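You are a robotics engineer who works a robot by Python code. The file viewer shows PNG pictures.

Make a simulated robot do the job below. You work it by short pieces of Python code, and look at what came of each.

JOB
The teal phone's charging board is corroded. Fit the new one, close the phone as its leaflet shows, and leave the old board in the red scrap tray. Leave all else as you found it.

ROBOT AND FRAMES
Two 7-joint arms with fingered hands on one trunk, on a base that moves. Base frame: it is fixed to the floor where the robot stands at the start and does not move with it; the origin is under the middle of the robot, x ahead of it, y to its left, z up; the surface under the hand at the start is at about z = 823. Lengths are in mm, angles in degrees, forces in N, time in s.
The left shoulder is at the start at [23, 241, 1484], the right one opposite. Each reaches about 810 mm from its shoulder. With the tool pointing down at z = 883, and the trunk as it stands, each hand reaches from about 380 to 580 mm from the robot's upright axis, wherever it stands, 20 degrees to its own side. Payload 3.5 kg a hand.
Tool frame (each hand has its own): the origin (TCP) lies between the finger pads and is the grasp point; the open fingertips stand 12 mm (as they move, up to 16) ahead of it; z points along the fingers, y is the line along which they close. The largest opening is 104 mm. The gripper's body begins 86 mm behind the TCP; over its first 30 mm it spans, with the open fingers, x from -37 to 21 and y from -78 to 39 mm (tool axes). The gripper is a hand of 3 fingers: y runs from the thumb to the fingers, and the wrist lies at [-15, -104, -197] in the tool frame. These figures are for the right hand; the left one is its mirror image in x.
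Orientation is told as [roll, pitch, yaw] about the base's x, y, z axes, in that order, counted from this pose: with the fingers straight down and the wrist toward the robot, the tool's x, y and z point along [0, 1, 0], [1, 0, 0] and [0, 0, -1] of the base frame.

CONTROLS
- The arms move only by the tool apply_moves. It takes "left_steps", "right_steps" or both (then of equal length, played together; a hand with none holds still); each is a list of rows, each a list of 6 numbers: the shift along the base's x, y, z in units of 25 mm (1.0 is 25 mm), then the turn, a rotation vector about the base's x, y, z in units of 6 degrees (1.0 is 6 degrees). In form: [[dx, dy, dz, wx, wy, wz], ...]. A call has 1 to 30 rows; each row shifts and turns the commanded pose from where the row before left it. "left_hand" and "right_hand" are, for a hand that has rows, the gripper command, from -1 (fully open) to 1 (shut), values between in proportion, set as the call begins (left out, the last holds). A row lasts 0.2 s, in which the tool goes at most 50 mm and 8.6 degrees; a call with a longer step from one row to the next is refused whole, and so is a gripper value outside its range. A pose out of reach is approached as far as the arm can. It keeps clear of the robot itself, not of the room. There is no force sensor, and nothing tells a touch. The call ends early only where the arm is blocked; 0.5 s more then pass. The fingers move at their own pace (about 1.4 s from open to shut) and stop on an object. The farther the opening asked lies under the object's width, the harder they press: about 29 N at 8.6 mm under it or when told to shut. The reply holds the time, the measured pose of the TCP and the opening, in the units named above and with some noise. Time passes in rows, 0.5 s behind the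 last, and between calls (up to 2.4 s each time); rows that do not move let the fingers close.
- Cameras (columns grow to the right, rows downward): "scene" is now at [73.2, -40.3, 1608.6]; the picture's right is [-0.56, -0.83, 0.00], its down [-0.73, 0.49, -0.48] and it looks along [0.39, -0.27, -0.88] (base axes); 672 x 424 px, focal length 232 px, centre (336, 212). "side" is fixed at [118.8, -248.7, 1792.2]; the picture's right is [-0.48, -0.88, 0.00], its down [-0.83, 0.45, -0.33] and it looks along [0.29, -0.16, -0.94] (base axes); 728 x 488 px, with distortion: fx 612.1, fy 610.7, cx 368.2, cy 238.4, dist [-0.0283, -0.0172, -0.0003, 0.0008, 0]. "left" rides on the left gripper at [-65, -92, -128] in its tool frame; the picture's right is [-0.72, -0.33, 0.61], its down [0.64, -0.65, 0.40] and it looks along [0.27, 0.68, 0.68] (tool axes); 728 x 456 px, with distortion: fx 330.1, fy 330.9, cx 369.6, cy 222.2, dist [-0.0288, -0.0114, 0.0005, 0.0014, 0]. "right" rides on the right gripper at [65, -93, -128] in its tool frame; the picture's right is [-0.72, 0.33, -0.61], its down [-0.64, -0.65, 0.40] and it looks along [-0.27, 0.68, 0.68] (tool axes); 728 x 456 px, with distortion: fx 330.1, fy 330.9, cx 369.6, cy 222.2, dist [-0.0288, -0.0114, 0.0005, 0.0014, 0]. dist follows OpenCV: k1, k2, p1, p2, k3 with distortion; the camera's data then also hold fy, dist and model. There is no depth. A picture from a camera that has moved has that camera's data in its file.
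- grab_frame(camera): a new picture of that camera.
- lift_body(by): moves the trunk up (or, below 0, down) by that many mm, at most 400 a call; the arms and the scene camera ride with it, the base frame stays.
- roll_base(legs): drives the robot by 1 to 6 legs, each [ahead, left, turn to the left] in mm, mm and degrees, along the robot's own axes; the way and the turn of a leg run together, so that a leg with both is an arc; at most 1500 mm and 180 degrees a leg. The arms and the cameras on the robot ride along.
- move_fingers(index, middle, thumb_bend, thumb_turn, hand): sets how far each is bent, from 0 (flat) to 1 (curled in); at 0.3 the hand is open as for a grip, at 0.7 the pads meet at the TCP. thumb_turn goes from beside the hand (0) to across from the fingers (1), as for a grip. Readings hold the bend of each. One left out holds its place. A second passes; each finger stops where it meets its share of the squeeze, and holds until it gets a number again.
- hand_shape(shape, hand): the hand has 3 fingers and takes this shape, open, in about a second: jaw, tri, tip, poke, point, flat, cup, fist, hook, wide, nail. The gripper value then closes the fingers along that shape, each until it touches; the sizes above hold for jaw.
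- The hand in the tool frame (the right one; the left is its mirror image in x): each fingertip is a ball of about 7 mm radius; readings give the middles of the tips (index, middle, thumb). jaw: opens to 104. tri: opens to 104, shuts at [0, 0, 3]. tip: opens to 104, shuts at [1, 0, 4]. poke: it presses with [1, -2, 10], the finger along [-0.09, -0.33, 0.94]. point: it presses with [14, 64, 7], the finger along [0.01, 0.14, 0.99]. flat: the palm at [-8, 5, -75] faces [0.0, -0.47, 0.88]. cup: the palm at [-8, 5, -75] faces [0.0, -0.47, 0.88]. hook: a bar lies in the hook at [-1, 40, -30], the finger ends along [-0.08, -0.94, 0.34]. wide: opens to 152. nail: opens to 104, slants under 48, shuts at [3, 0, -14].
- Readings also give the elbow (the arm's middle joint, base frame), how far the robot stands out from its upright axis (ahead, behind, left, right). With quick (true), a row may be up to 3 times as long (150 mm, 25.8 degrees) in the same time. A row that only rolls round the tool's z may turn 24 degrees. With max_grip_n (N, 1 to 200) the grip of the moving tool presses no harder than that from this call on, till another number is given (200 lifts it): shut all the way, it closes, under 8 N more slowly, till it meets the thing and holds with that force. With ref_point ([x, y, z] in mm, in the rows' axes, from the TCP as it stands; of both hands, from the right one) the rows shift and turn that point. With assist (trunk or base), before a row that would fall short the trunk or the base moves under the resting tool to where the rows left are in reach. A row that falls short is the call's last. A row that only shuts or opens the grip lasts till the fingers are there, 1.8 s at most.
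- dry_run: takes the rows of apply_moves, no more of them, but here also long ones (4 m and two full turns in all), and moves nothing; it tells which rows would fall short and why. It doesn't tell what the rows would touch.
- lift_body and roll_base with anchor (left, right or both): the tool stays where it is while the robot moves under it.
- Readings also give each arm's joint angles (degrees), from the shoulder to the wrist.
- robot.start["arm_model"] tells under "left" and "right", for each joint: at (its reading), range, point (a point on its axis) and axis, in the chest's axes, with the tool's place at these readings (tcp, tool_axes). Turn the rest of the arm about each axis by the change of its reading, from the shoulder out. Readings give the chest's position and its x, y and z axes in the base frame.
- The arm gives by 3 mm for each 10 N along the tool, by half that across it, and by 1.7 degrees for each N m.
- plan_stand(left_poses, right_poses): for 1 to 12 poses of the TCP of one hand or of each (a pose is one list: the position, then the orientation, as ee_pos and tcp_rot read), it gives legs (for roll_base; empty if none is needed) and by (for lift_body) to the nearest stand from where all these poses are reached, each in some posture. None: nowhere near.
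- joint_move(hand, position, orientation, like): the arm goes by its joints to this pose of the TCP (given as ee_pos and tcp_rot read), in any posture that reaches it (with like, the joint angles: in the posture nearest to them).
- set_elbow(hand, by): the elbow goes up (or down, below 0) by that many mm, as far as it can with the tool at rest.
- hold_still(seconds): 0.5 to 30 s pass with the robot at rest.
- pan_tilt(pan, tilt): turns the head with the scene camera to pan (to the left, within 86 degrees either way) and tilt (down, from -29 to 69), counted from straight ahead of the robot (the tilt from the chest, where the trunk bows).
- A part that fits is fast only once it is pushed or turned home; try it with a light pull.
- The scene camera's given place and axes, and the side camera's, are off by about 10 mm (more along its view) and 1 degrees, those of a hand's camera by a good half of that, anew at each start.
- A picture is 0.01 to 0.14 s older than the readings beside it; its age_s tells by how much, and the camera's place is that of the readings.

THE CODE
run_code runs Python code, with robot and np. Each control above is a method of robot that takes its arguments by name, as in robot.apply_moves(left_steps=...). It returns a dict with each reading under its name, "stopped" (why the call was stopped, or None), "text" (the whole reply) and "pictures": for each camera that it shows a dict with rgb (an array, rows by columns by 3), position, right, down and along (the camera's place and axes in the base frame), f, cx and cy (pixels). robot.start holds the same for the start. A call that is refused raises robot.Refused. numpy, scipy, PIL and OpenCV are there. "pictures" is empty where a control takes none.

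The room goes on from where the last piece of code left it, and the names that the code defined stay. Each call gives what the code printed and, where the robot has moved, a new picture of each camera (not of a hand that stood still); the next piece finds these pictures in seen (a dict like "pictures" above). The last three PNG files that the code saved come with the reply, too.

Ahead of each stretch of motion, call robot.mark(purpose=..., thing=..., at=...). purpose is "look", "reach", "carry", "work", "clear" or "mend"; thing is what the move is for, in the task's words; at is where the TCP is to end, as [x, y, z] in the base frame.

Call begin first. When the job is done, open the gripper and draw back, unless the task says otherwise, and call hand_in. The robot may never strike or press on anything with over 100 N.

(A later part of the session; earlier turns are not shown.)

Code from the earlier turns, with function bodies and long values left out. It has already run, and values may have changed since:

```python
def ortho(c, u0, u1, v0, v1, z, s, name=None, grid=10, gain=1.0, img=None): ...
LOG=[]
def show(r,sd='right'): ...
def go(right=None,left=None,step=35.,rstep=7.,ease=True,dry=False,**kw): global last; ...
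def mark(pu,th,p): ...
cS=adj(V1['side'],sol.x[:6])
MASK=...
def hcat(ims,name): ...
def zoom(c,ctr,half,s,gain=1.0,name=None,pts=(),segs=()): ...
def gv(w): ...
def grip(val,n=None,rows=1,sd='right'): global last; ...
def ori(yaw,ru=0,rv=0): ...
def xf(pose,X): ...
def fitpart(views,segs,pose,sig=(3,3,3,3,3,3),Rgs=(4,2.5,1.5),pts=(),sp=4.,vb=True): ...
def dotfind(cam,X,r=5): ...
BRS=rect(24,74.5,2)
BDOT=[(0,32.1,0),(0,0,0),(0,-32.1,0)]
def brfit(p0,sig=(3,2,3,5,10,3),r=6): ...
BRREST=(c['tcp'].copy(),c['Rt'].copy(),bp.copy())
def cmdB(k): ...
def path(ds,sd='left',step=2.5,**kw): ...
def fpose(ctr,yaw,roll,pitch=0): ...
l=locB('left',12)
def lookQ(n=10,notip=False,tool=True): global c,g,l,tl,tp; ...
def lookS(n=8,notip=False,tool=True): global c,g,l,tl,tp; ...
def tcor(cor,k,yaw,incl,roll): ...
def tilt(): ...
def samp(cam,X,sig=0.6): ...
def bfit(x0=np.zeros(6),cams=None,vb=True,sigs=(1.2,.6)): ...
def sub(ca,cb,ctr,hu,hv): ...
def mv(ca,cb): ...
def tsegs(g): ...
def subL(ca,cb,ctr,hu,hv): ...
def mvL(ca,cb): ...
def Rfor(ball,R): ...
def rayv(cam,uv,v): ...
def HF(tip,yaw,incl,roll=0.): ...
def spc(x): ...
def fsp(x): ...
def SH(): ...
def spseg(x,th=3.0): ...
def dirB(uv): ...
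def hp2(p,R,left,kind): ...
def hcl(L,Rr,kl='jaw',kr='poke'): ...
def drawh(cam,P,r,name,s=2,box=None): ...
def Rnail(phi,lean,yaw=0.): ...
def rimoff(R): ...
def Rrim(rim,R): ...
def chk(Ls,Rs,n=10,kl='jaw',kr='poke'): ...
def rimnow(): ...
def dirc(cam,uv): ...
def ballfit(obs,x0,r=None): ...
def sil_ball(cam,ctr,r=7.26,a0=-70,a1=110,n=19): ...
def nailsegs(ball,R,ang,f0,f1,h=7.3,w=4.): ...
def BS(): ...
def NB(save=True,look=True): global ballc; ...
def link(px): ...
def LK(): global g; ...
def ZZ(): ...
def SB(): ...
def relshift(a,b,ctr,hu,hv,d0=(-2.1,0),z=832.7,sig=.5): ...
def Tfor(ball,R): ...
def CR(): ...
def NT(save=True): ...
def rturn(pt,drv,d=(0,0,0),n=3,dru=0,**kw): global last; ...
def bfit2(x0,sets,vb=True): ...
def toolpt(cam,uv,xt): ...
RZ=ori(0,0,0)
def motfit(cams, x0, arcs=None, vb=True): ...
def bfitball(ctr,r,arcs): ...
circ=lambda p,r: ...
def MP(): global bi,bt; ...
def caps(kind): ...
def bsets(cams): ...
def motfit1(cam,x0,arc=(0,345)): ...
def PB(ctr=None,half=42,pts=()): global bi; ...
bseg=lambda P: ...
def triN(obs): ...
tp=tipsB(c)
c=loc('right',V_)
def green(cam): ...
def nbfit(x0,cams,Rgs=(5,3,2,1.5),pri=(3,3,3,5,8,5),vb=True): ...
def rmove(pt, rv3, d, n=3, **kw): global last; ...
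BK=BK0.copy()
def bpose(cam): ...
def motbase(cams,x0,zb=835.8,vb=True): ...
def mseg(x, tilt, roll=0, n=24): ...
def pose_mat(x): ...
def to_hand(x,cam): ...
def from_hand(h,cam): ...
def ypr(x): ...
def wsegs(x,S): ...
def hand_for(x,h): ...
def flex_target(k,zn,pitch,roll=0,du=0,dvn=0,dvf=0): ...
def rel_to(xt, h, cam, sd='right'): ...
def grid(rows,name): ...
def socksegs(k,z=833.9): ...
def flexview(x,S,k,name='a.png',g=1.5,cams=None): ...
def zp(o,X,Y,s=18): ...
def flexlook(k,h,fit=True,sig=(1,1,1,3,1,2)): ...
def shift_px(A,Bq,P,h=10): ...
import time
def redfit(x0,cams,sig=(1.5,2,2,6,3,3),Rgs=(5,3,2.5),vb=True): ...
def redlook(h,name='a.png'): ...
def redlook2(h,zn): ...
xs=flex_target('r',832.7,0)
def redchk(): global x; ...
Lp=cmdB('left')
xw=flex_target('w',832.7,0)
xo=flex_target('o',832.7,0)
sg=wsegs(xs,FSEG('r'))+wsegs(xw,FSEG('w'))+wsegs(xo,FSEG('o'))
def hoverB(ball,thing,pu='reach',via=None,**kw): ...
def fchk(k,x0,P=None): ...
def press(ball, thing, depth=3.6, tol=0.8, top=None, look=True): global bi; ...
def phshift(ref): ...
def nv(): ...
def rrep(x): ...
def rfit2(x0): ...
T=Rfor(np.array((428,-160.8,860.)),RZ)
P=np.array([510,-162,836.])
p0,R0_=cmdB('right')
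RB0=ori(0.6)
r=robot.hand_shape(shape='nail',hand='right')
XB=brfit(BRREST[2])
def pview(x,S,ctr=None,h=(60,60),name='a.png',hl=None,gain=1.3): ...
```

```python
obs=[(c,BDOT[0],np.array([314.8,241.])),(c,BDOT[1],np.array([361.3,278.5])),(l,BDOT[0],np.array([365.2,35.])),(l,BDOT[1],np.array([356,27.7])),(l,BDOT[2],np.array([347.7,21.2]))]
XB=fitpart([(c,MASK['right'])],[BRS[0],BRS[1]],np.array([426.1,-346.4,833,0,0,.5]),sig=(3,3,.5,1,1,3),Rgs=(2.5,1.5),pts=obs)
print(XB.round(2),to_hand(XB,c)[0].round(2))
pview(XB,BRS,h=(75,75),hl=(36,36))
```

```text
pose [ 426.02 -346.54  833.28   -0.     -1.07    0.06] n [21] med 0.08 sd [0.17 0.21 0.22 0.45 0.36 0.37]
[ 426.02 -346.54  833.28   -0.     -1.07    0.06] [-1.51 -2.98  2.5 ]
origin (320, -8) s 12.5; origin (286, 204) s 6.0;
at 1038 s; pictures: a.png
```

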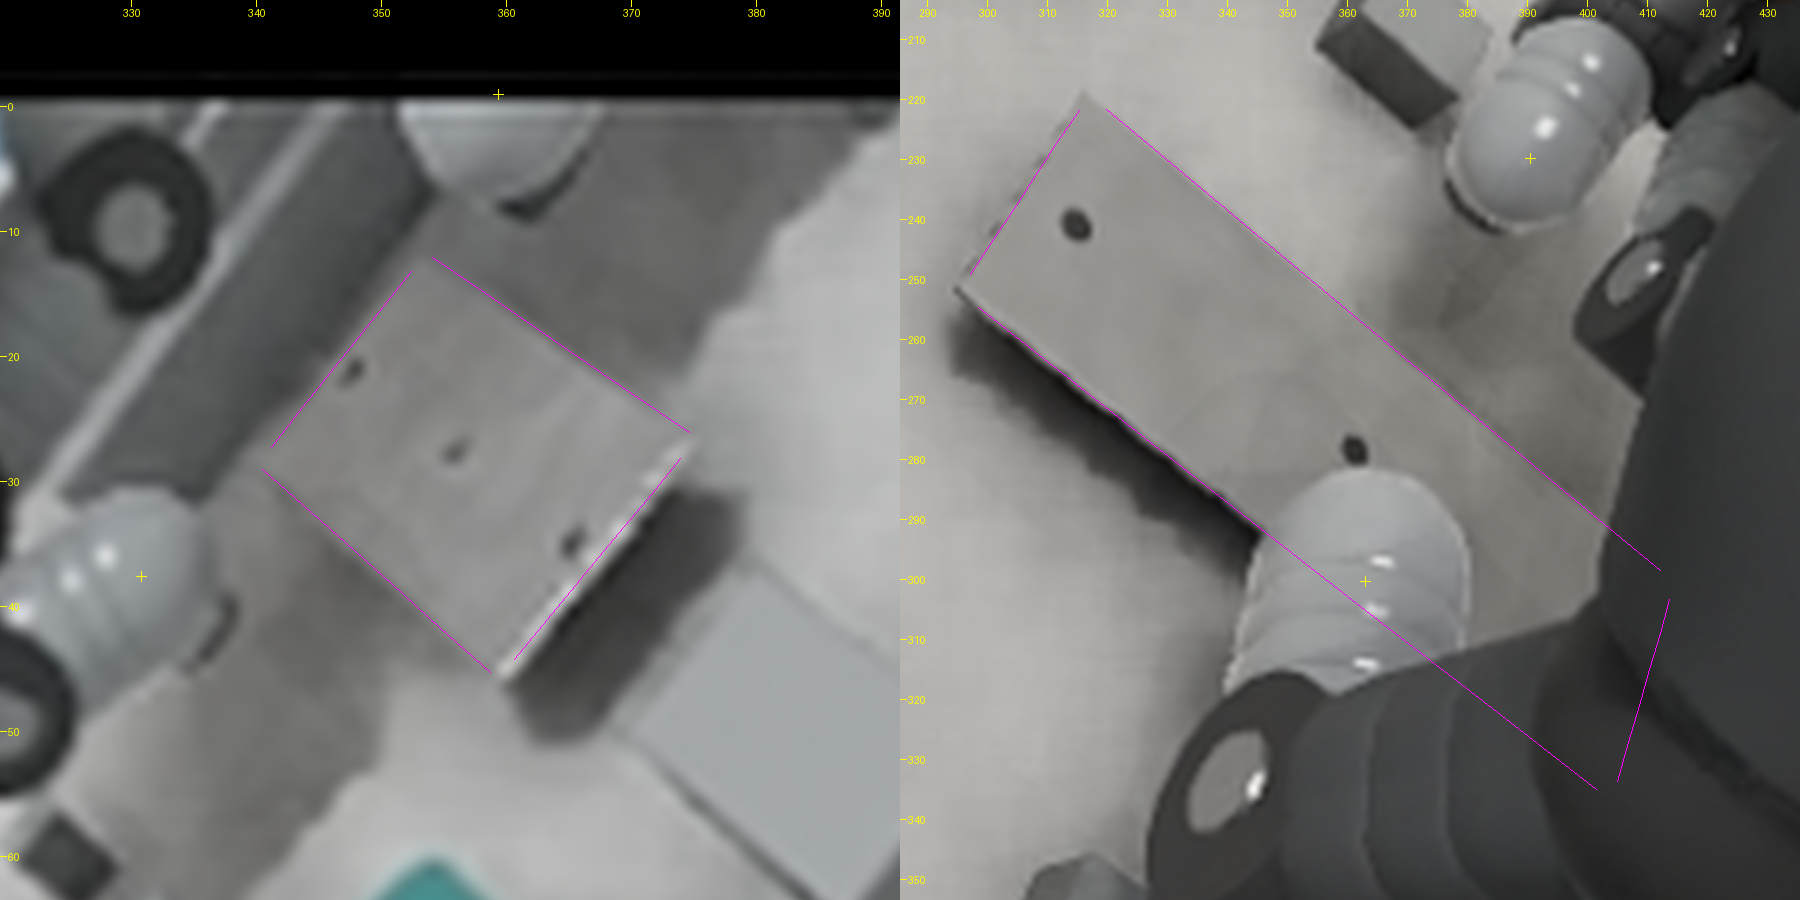

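```python
XB[2]=833.05
path([(-1.4,-3.5,-5),(0,0,-5.6)],sd='right',step=3.)
lookS(tool=False); print(to_hand(XB,c)[0].round(2)); pview(XB,BRS,h=(75,75),hl=(36,36))
```

```text
right t 1039.5 bench [ 428.52 -348.71  824.3 ] [ 0.3  -0.2   0.22] w 32.9 tips [[1.6, 23.2, -13.9], [-8.9, -4.0, -46.5], [1.6, -24.6, -14.9]] bend [0.7, 0.93, 0.5, 1.0] stop None []
R [ 428.16 -349.47  825.23] idx [ 451.3  -347.82  839.23] th [ 403.5  -347.98  840.04] | L [520.75 -40.77 867.65] -cmd [ 0.75 -0.77 -0.35] model [433.21 -41.99 857.72]
[ 2.95 -2.09 -7.82]
origin (320, -8) s 12.5; origin (292, 191) s 6.0;
at 1040 s; pictures: scene, right, side, a.png
```

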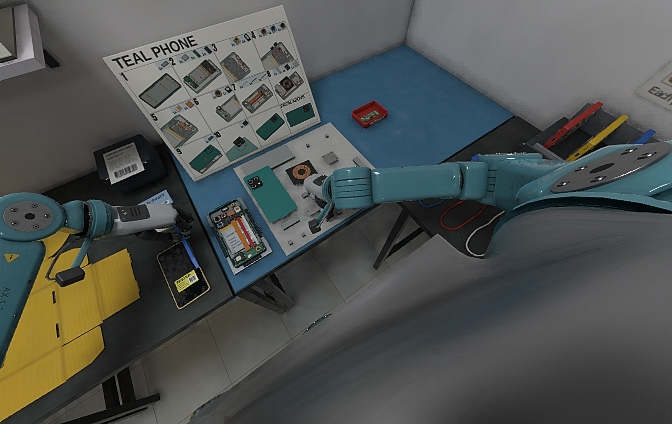

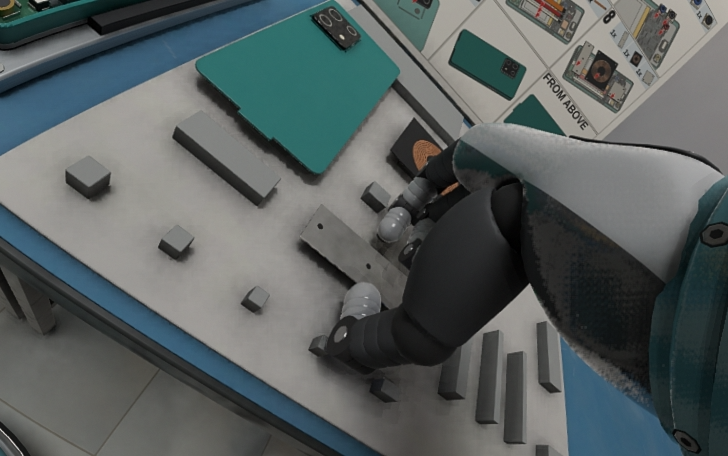

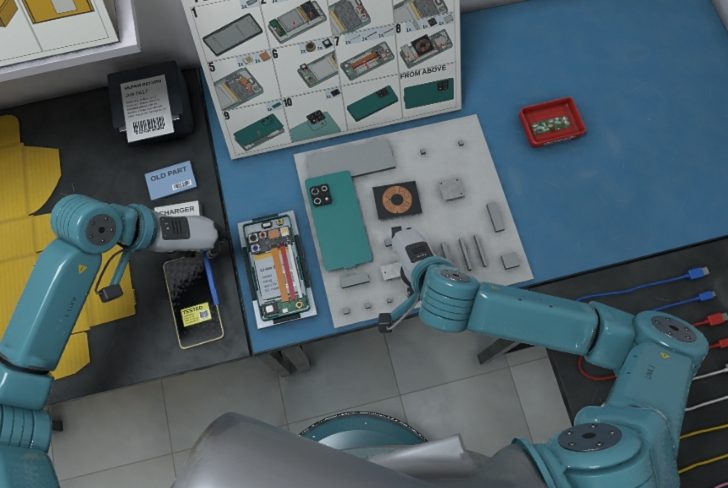

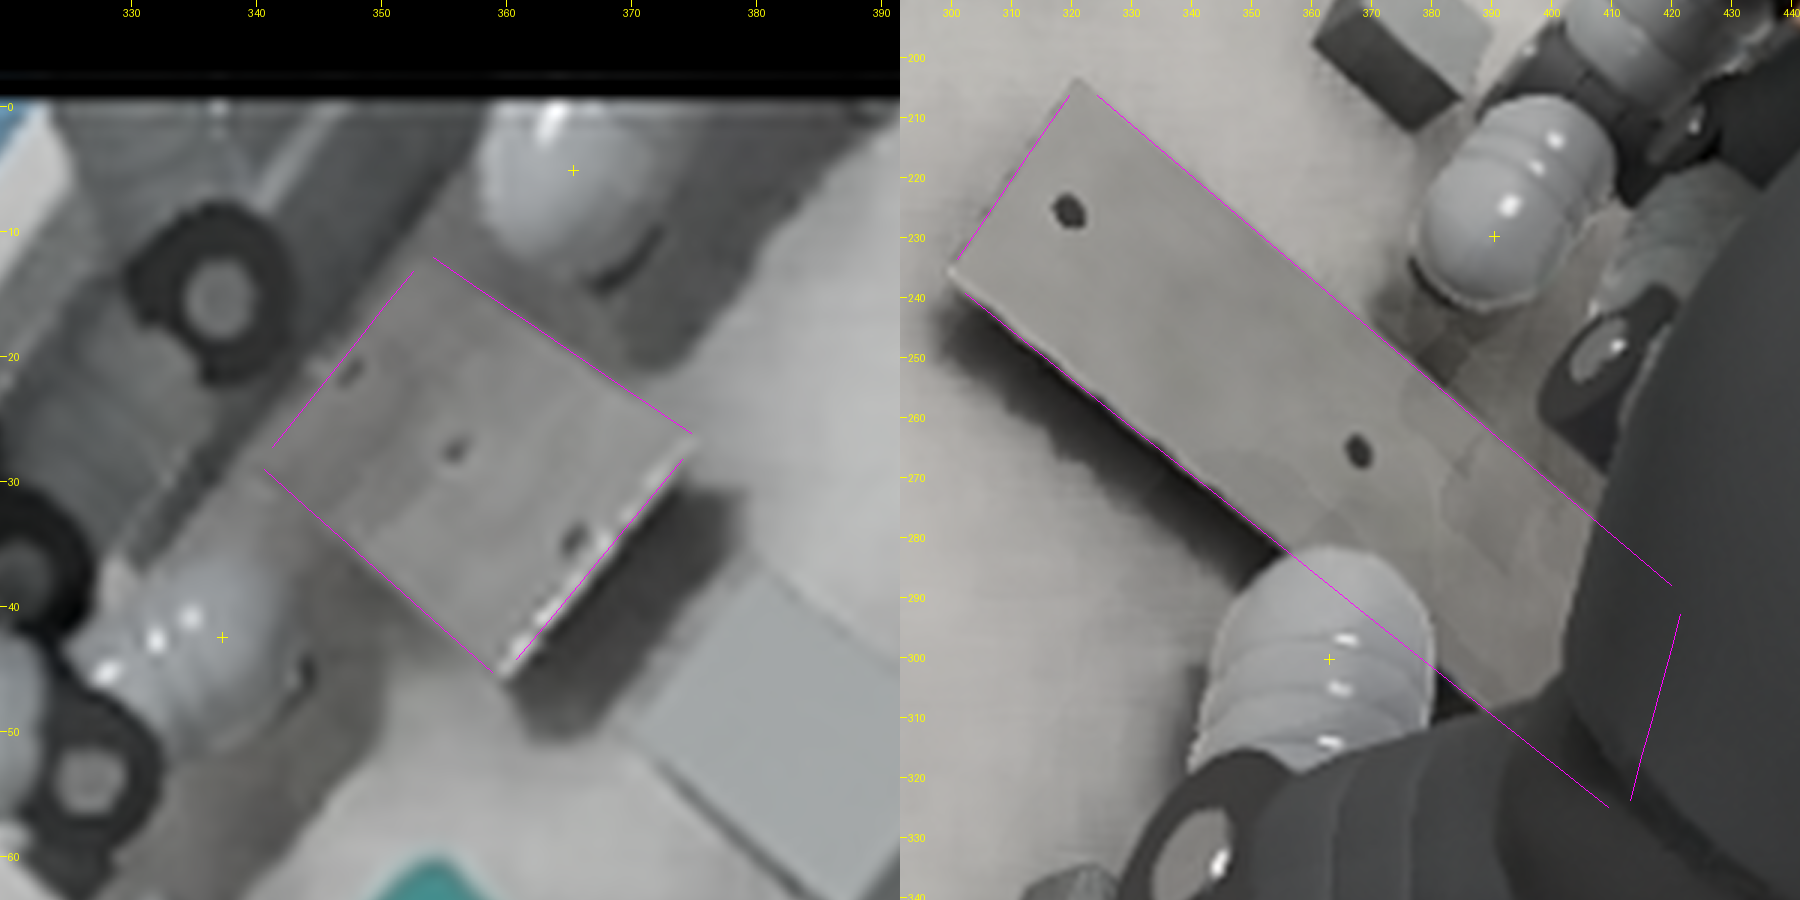

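```python
path([(0,.4,-.5)],sd='right',step=1.,right_hand=1.,max_grip_n=3)
grip(1,3,rows=5)
def bfit(x0,sig=(2,2,1.5,3,3,3),dots=((0,0),(0,1),(1,0),(1,1),(1,2)),vb=True):
    cams=(c,l); obs=[]
    for ci,di in dots:
        q=dotfind(cams[ci],xf(x0,BDOT[di]),6 if ci==0 else 4)
        if q: obs.append((cams[ci],BDOT[di],np.array(q)))
    x=fitpart([(c,MASK['right']),(l,MASK['left'])],BRS[:2]+[BRS[3]],x0,sig=sig,Rgs=(2.5,1.5),pts=obs,vb=vb); print(len(obs),'dots',x.round(2),'inhand',to_hand(x,c)[0].round(2)); return x
lookS(tool=False); x=bfit(XB); HB=to_hand(x,c)
mark('carry','bracket',c['tcp']+[0,0,6])
path([(0,0,6)],sd='right',step=2.)
lookS(tool=False); x=bfit(from_hand(HB,c)); pview(x,BRS,h=(75,75),hl=(36,36))
```

```text
right t 1040.9 bench [ 428.15 -348.5   824.7 ] [ 0.3  -0.2   0.22] w 18.9 tips [[3.2, 16.1, -13.3], [-8.6, -4.2, -51.4], [2.4, -19.1, -15.4]] bend [0.72, 0.95, 0.5, 1.0] stop None []
right t 1042.1 bench [ 428.25 -348.47  824.8 ] [ 0.3  -0.2   0.22] w 18.6 tips [[3.2, 16.1, -13.3], [-9.2, -3.1, -53.4], [2.4, -19.1, -15.4]] bend [0.72, 0.97, 0.5, 1.0] stop None []
R [ 427.89 -349.27  825.65] idx [ 443.91 -346.05  839.04] th [ 408.7  -346.99  840.96] | L [520.52 -40.72 867.89] -cmd [ 0.52 -0.72 -0.11] model [432.99 -41.92 857.91]
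pose [ 426.33 -346.62  833.59   -2.08   -1.08   -2.06] n [23, 40] med 0.23 sd [0.07 0.1  0.12 0.26 0.35 0.17]
5 dots [ 426.33 -346.62  833.59   -2.08   -1.08   -2.06] inhand [ 2.68 -1.51 -7.94]
right t 1043.0 bench [ 425.96 -349.18  830.5 ] [ 0.3  -0.1   0.22] w 18.4 tips [[2.7, 16.3, -13.7], [-9.2, -3.1, -53.4], [1.7, -18.0, -15.7]] bend [0.72, 0.97, 0.5, 1.0] stop None []
R [ 427.44 -349.19  831.28] idx [ 443.68 -346.47  845.05] th [ 409.38 -347.58  846.92] | L [520.74 -40.65 867.95] -cmd [ 0.74 -0.65 -0.05] model [433.21 -41.85 857.99]
pose [ 426.27 -345.7   838.58   -2.47   -0.52   -2.4 ] n [28, 42] med 0.20 sd [0.07 0.08 0.12 0.26 0.31 0.17]
4 dots [ 426.27 -345.7   838.58   -2.47   -0.52   -2.4 ] inhand [ 3.51 -1.13 -7.29]
origin (317, -11) s 12.5; origin (292, 190) s 6.0;
at 1043 s; pictures: scene, right, side, a.png
```

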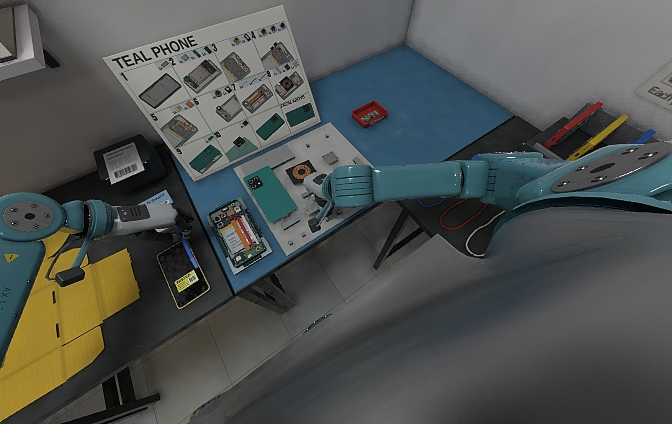

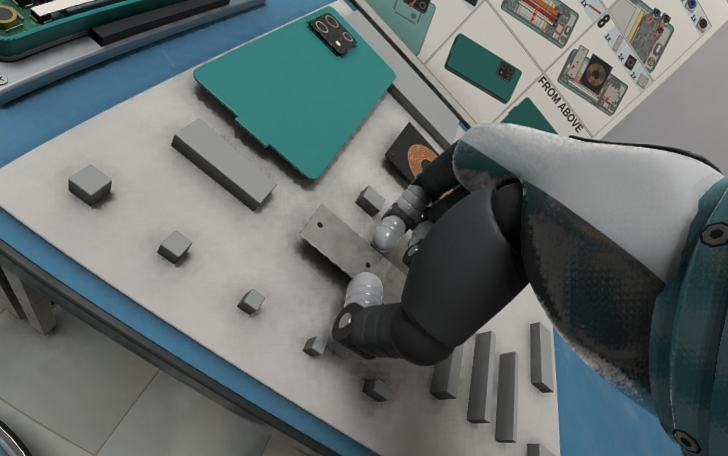

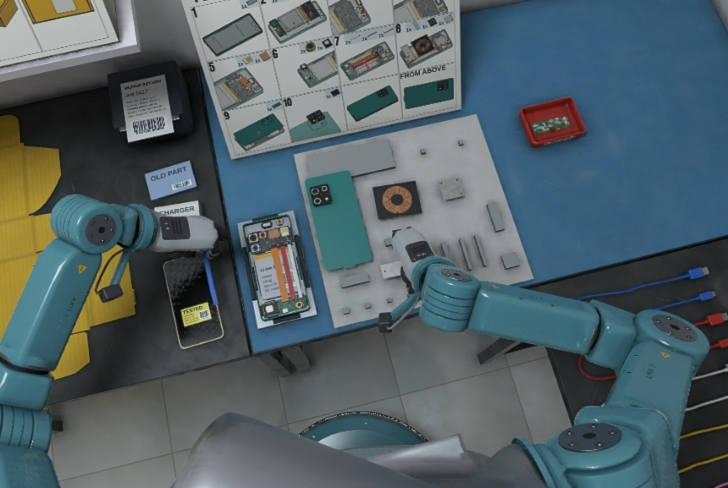

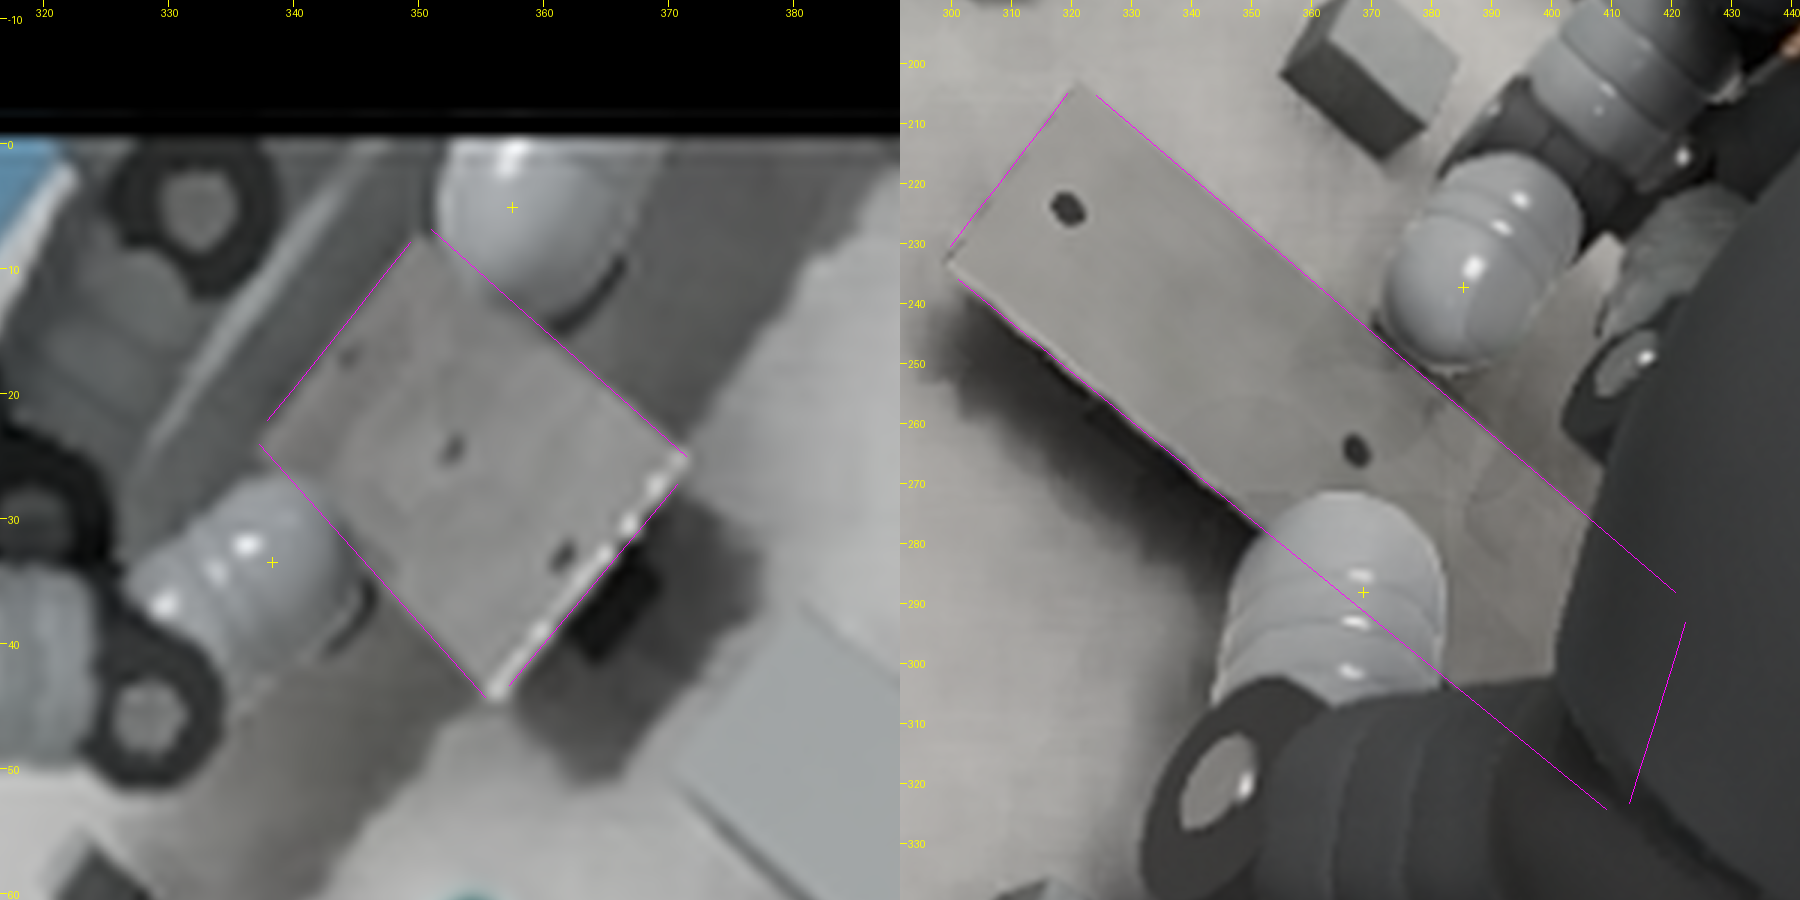

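```python
lookS(tool=False); x=bfit(x,vb=False); HB=to_hand(x,c)
print(xf(x,[(-12,0,0),(12,0,0)]).round(2),tp[0].round(2),tp[2].round(2))
hcat([zoom(l,x[:3],(22,22),20,gain=1.3),zoom(c,x[:3],(40,40),11,gain=1.3)],'a.png')
ortho(cS,385,435,-190,-96,837.3,9,'b.png') if False else None
Ps=np.array([411,-143,837.3])
zoom(l,Ps,(60,50),12,gain=1.6,name='b.png',segs=wsegs(np.array([411.8,-143.2,838,0,0,0]),BRS))
```

```text
R [ 427.44 -349.19  831.28] idx [ 443.68 -346.47  845.05] th [ 409.38 -347.59  846.92] | L [520.74 -40.64 867.96] -cmd [ 0.74 -0.64 -0.04] model [433.21 -41.84 858.  ]
5 dots [ 426.23 -345.72  838.87   -3.21   -0.22   -2.51] inhand [ 3.49 -1.17 -7.58]
[[ 414.24 -345.2   838.81]
 [ 438.22 -346.25  838.93]] [ 443.68 -346.47  845.05] [ 409.38 -347.59  846.92]
origin (331, 2) s 20; origin (327, 225) s 11; origin (402, 29) s 12;
at 1043 s; pictures: a.png, b.png
```

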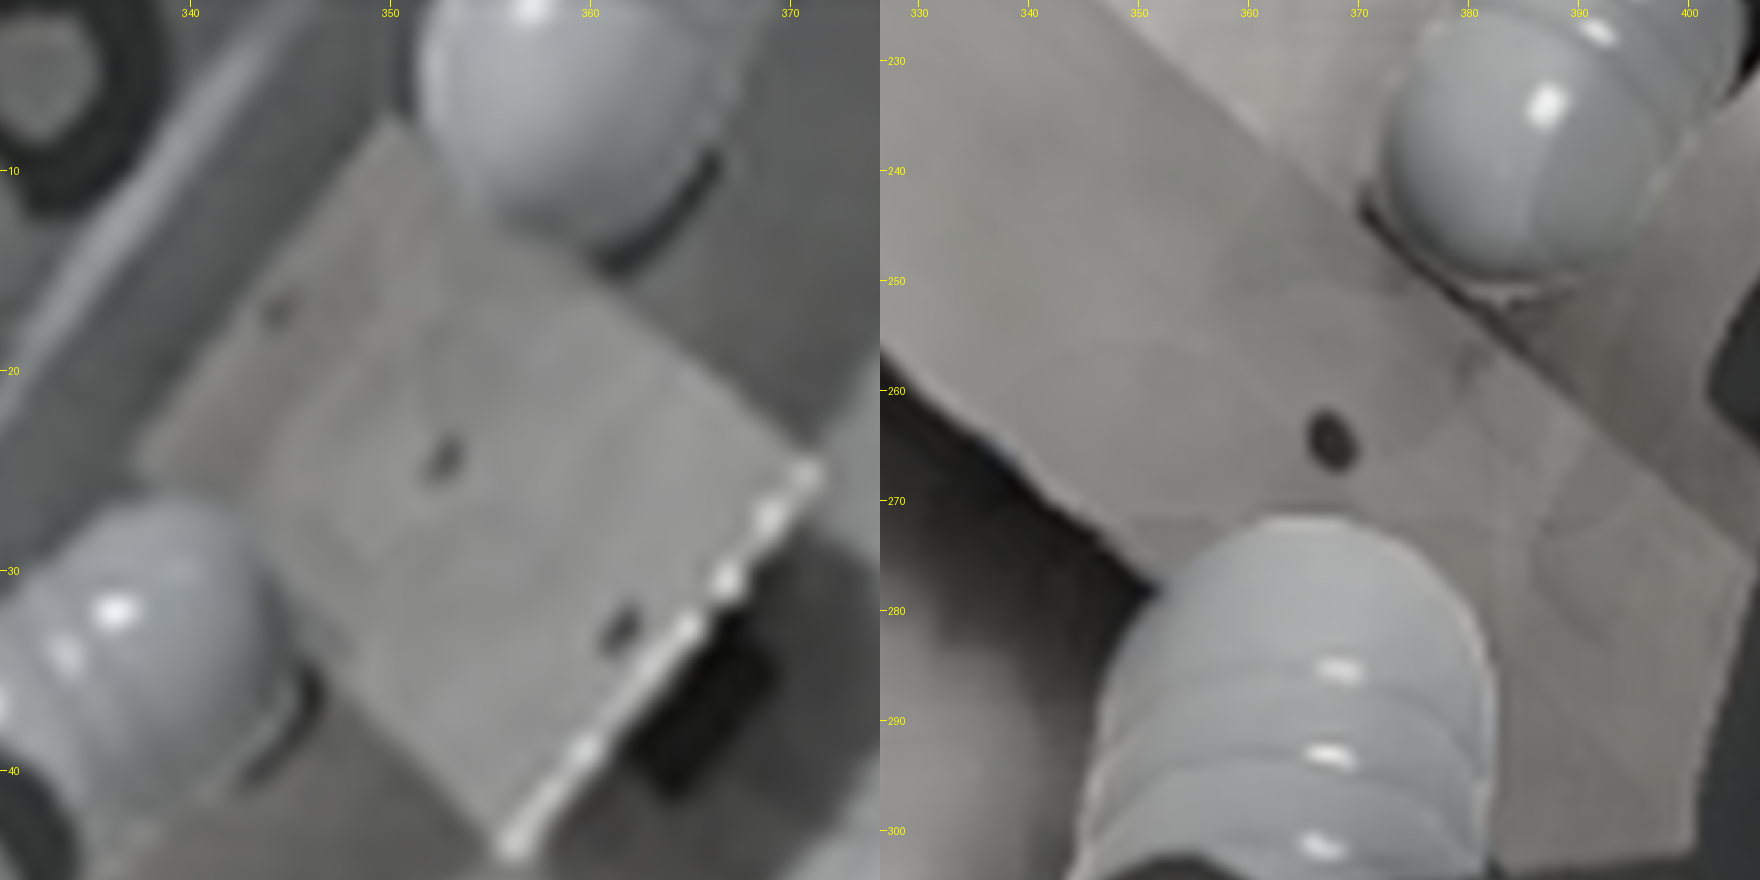

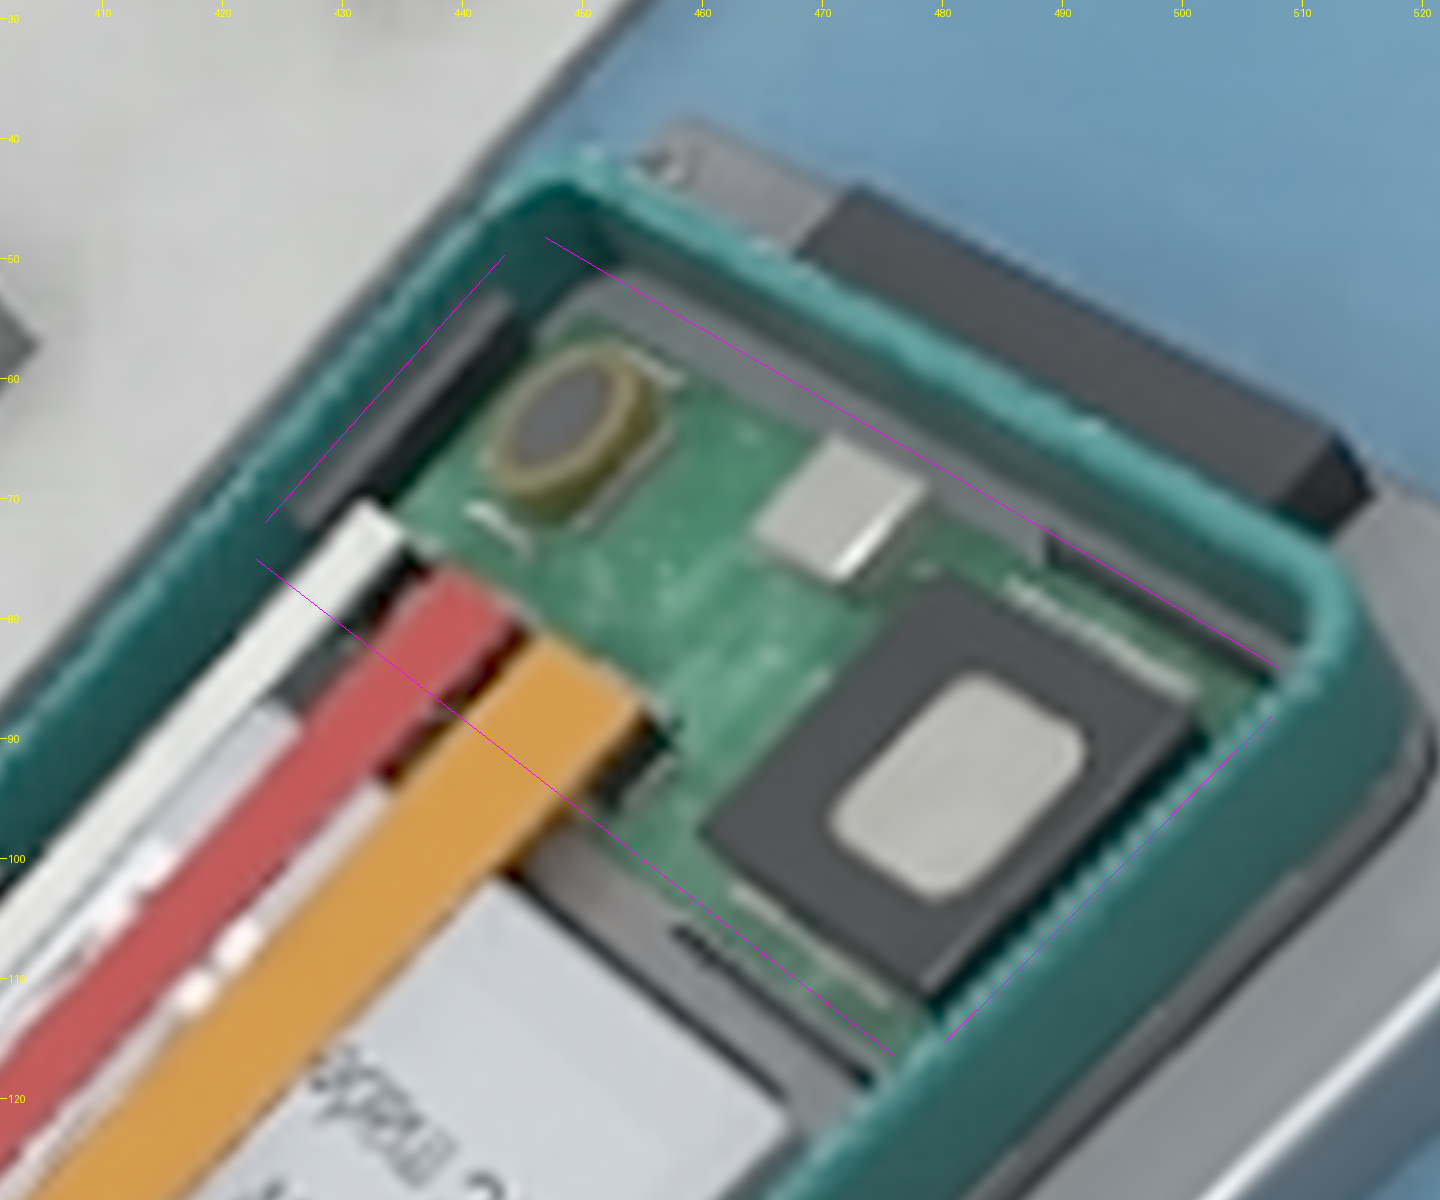

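```python
xt=fpose([412.3,-143.1,846.5],0,0,6.5)
pT,RT_=rel_to(xt,HB,c); p0,R0_=cmdB('right'); print(pT.round(1),hcl(Lp,(pT,RT_),kr='n57'))
mark('carry','bracket',pT)
go(right=[(p0+[-1,8,11],R0_),(pT+[0,-14,4],RT_),(pT+[0,-1,0],RT_)],step=16)
lookS(tool=False); x=from_hand(HB,c); print(x.round(2)); x=bfit(x)
WALL=[(np.array(a,float),np.array(b,float)) for a,b in [((403,-105.4,840.5),(430,-105.4,840.5)),((403,-181,840.5),(430,-181,840.5)),((397.3,-112,840.5),(397.3,-175,840.5)),((403,-178.3,837.3),(420.5,-178.3,837.3)),((403,-107.2,837.3),(420.5,-107.2,837.3))]]
hcat([zoom(l,x[:3],(56,56),8,gain=1.4,segs=wsegs(x,BRS)+WALL),zoom(c,x[:3],(75,75),6,gain=1.4,segs=wsegs(x,BRS)+WALL)],'a.png')
```

```text
shift [-14.7  203.11   7.35] turn [3.35 6.72 2.32]
[ 411.4 -148.5  837.2] (67, array([507., -69., 910.]), array([ 455., -142.,  900.]))
right t 1046.5 bench [ 412.18 -146.16  836.7 ] [3.5  6.6  2.82] w 18.4 tips [[2.7, 16.3, -13.7], [-9.2, -3.1, -53.4], [3.7, -18.7, -15.6]] bend [0.72, 0.97, 0.5, 1.0] stop None []
R [ 412.3  -147.57  838.  ] idx [ 429.93 -144.84  849.93] th [ 395.37 -145.66  855.79] | L [520.77 -40.79 867.84] -cmd [ 0.77 -0.79 -0.16] model [433.23 -41.96 857.89]
[ 411.86 -144.57  845.86   -0.17    6.49    0.12]
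pose [ 412.3  -144.76  845.24   -1.34    6.8     1.25] n [28, 39] med 0.21 sd [0.04 0.07 0.09 0.2  0.31 0.09]
5 dots [ 412.3  -144.76  845.24   -1.34    6.8     1.25] inhand [ 3.24 -0.68 -7.02]
origin (397, 15) s 8; origin (292, 189) s 6;
at 1047 s; pictures: scene, right, side, a.png
```

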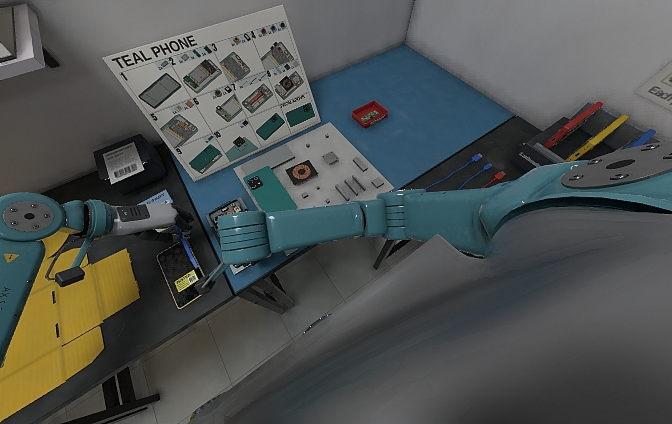

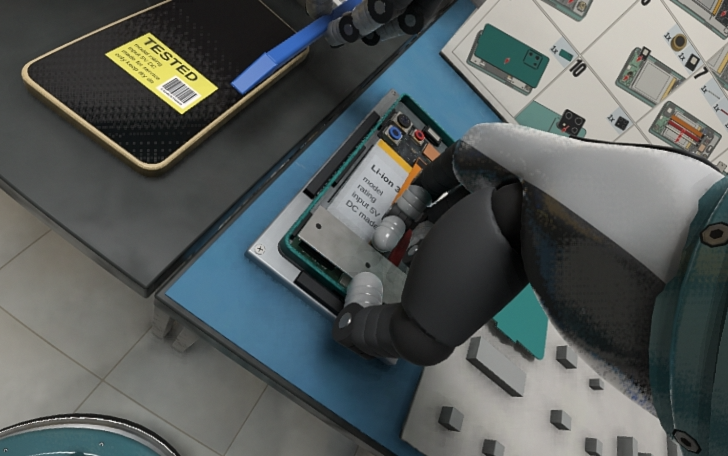

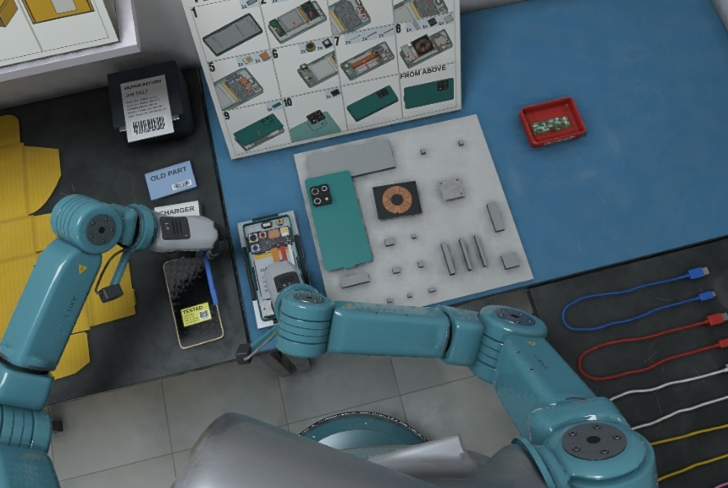

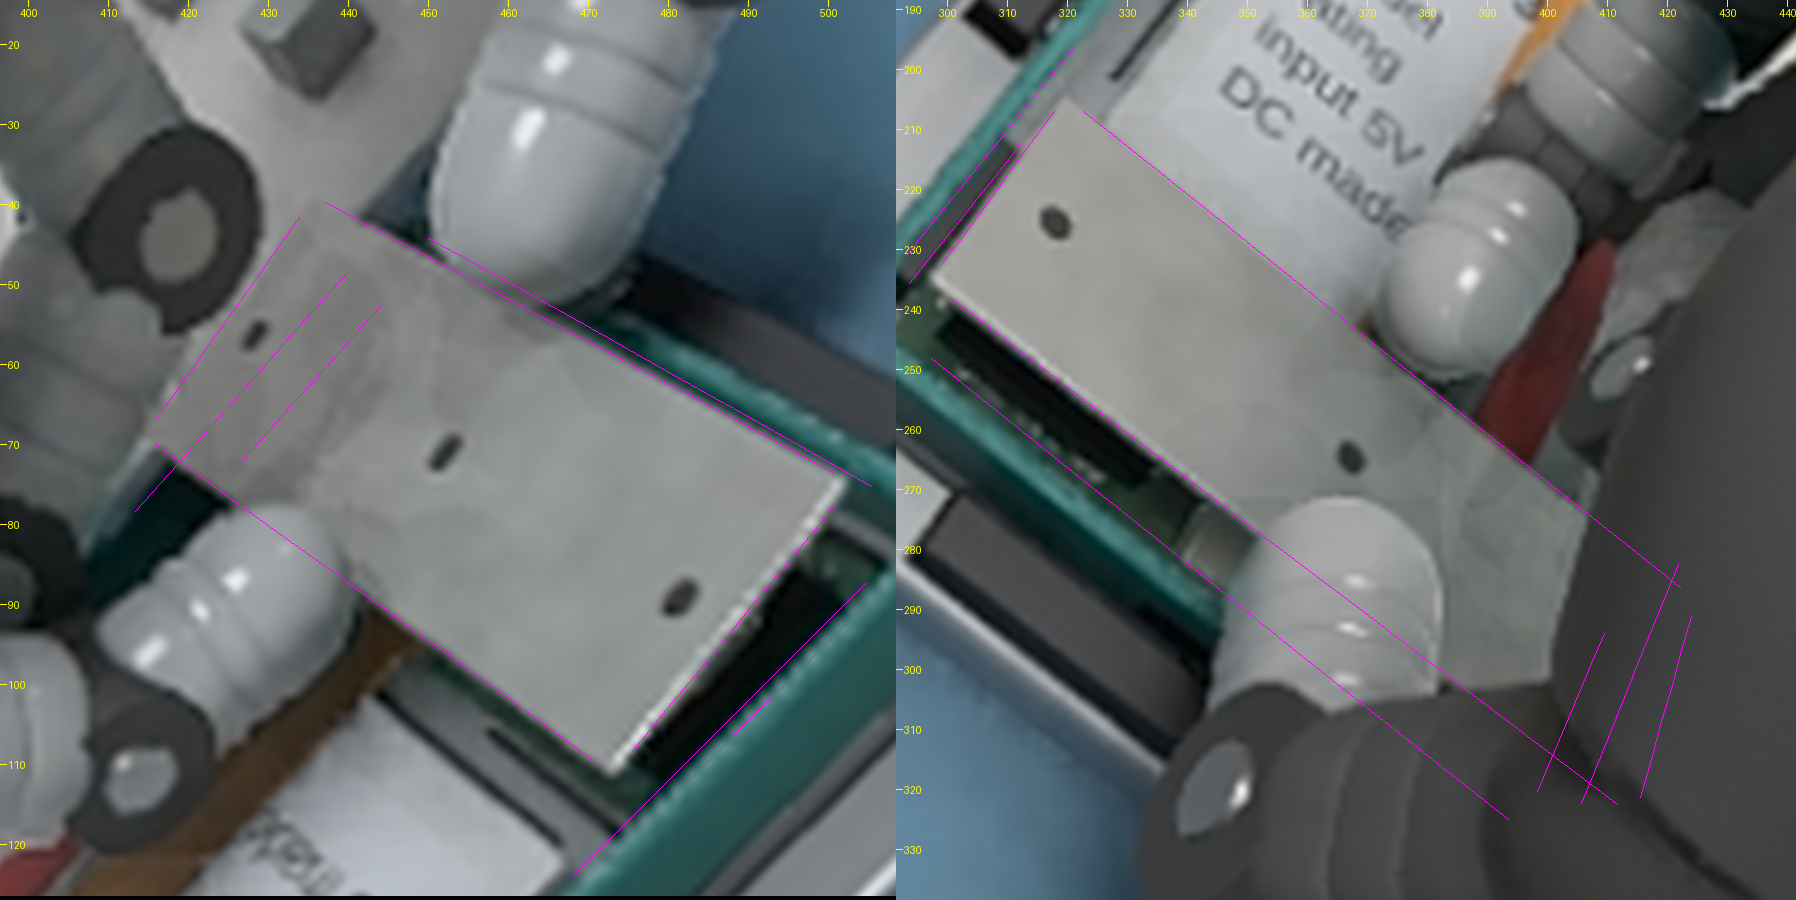

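```python
HB=to_hand(x,c)
go(right=[rel_to(fpose([412.2,-143.1,843.0],0,0,6.5),HB,c)],step=1.2,ease=False)
def blook():
    lookS(tool=False); x=bfit(from_hand(HB,c),vb=False)
    hcat([zoom(l,x[:3],(56,56),8,gain=1.4,segs=wsegs(x,BRS)+WALL),zoom(c,x[:3]+[0,25,0],(45,45),10,gain=1.4,segs=wsegs(x,BRS)+WALL)],'a.png'); return x
x=blook()
```

```text
shift [-0.12  1.82 -2.3 ] turn [ 1.27 -0.3  -1.32]
right t 1047.6 bench [ 412.22 -143.97  835.8 ] [5.   6.1  1.62] w 18.4 tips [[2.7, 16.3, -13.7], [-9.2, -3.1, -53.4], [3.7, -18.7, -15.6]] bend [0.72, 0.97, 0.5, 1.0] stop None []
R [ 412.52 -143.62  835.89] idx [ 430.15 -141.64  847.96] th [ 395.55 -141.72  853.64] | L [520.72 -40.6  867.82] -cmd [ 0.72 -0.6  -0.18] model [433.18 -41.77 857.87]
5 dots [ 412.57 -140.98  843.52   -0.8     5.65   -0.08] inhand [ 3.28 -0.69 -7.35]
origin (400, 20) s 8; origin (284, 189) s 10;
at 1048 s; pictures: scene, right, side, a.png
```

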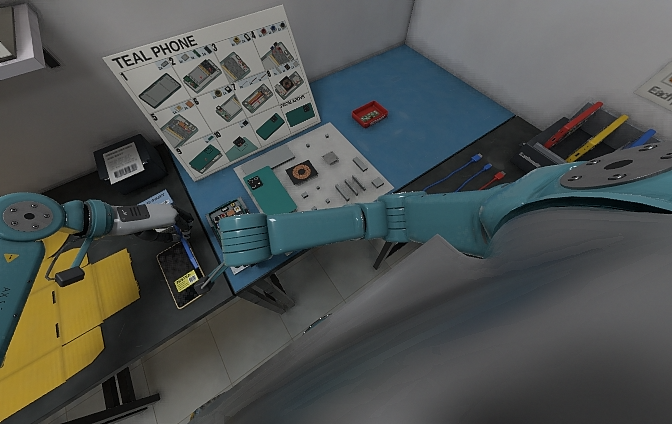

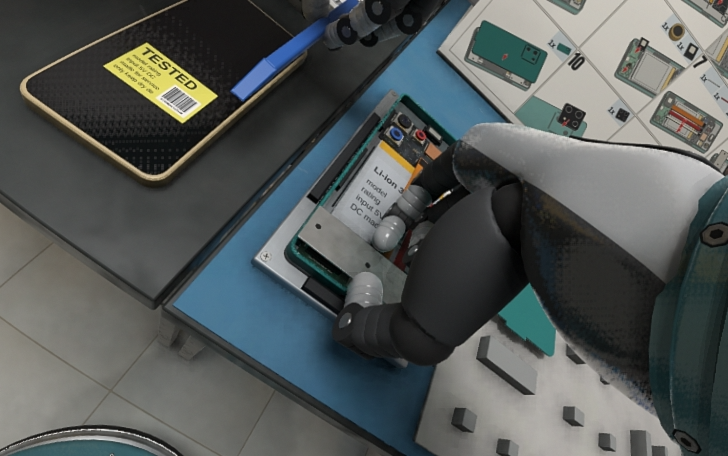

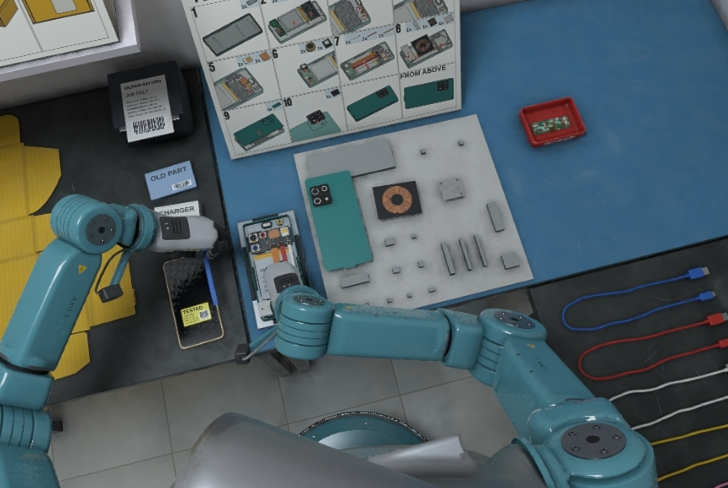

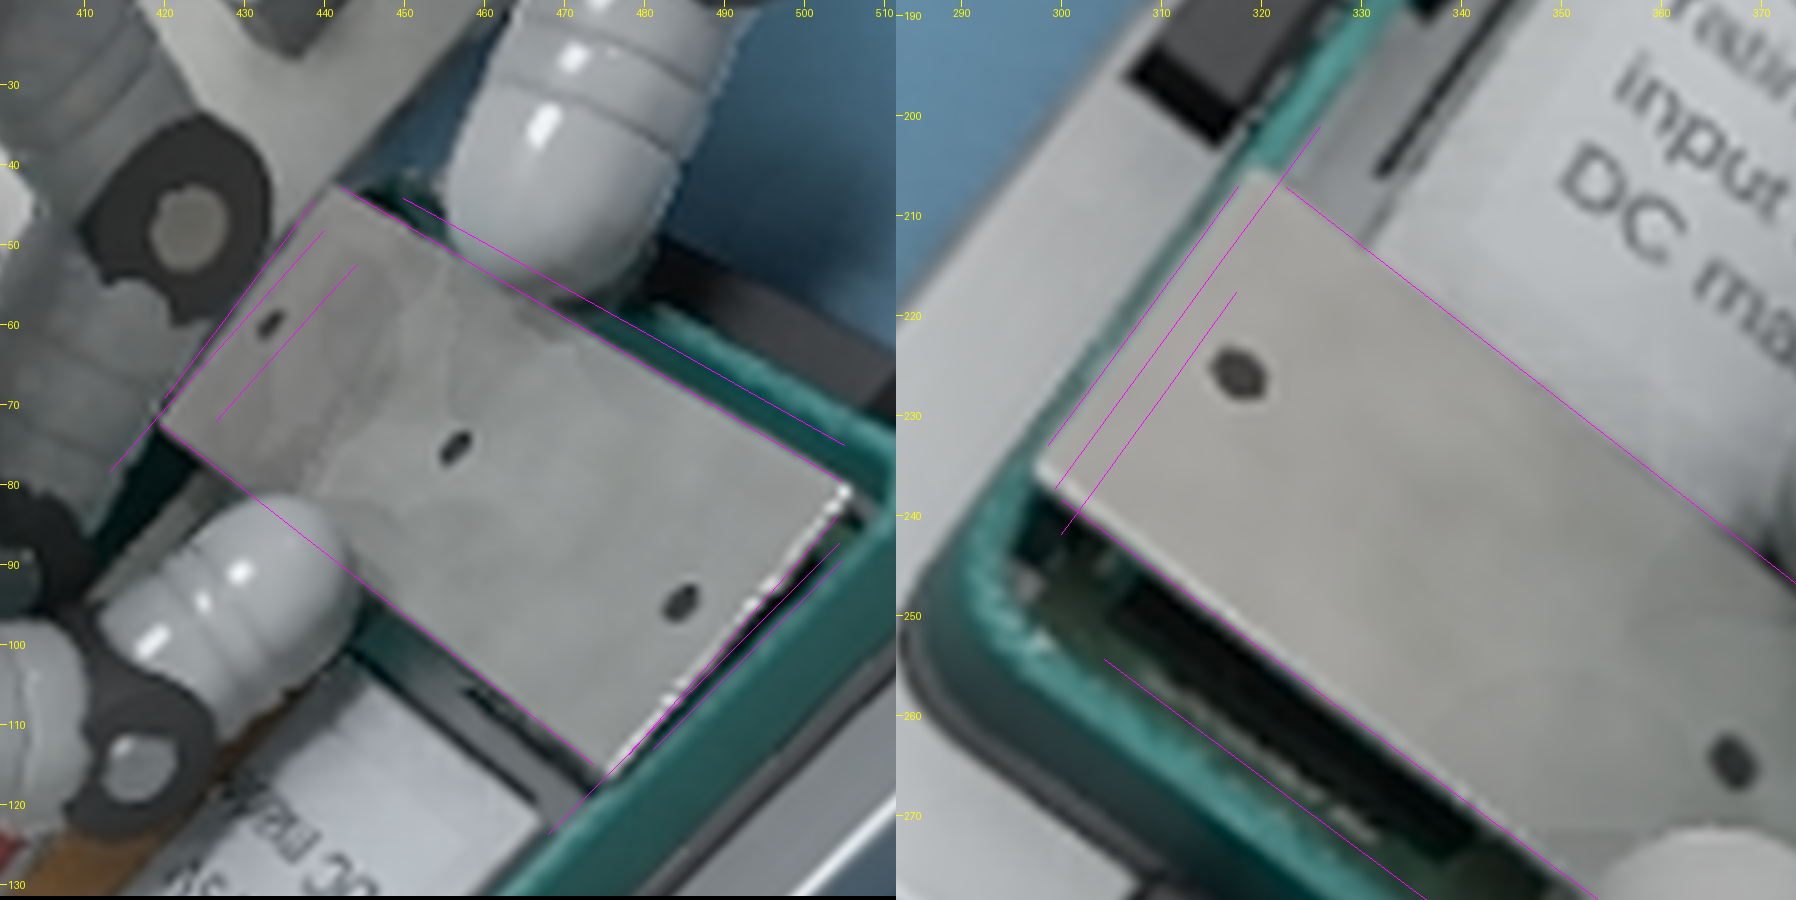

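```python
HB=to_hand(x,c)
go(right=[rel_to(fpose([412.3,-142.8,842.8],0,0,6.3),HB,c)],step=.8,ease=False)
x=blook(); print(xf(x,[(12,37.25,-.7),(12,-37.25,-.7),(-12,37.25,-.7),(-12,-37.25,-.7)]).round(2))
```

```text
shift [-0.36 -1.71 -0.76] turn [0.8  0.65 0.03]
right t 1048.5 bench [ 412.14 -145.24  832.5 ] [5.6  6.8  1.62] w 18.4 tips [[2.7, 16.3, -13.7], [-9.2, -3.1, -53.4], [3.7, -18.7, -15.6]] bend [0.72, 0.97, 0.5, 1.0] stop None []
R [ 411.59 -146.15  834.23] idx [ 429.39 -144.29  846.09] th [ 394.86 -144.45  852.23] | L [520.77 -40.65 867.83] -cmd [ 0.77 -0.65 -0.17] model [433.24 -41.85 857.87]
5 dots [ 411.66 -143.55  841.78   -0.79    7.34    0.13] inhand [ 3.31 -0.76 -7.23]
origin (401, 19) s 8; origin (283, 190) s 10; [[ 423.36 -106.3   839.05]
 [ 423.59 -180.79  840.06]
 [ 399.56 -106.33  842.12]
 [ 399.79 -180.82  843.13]]
at 1049 s; pictures: scene, side, a.png
```

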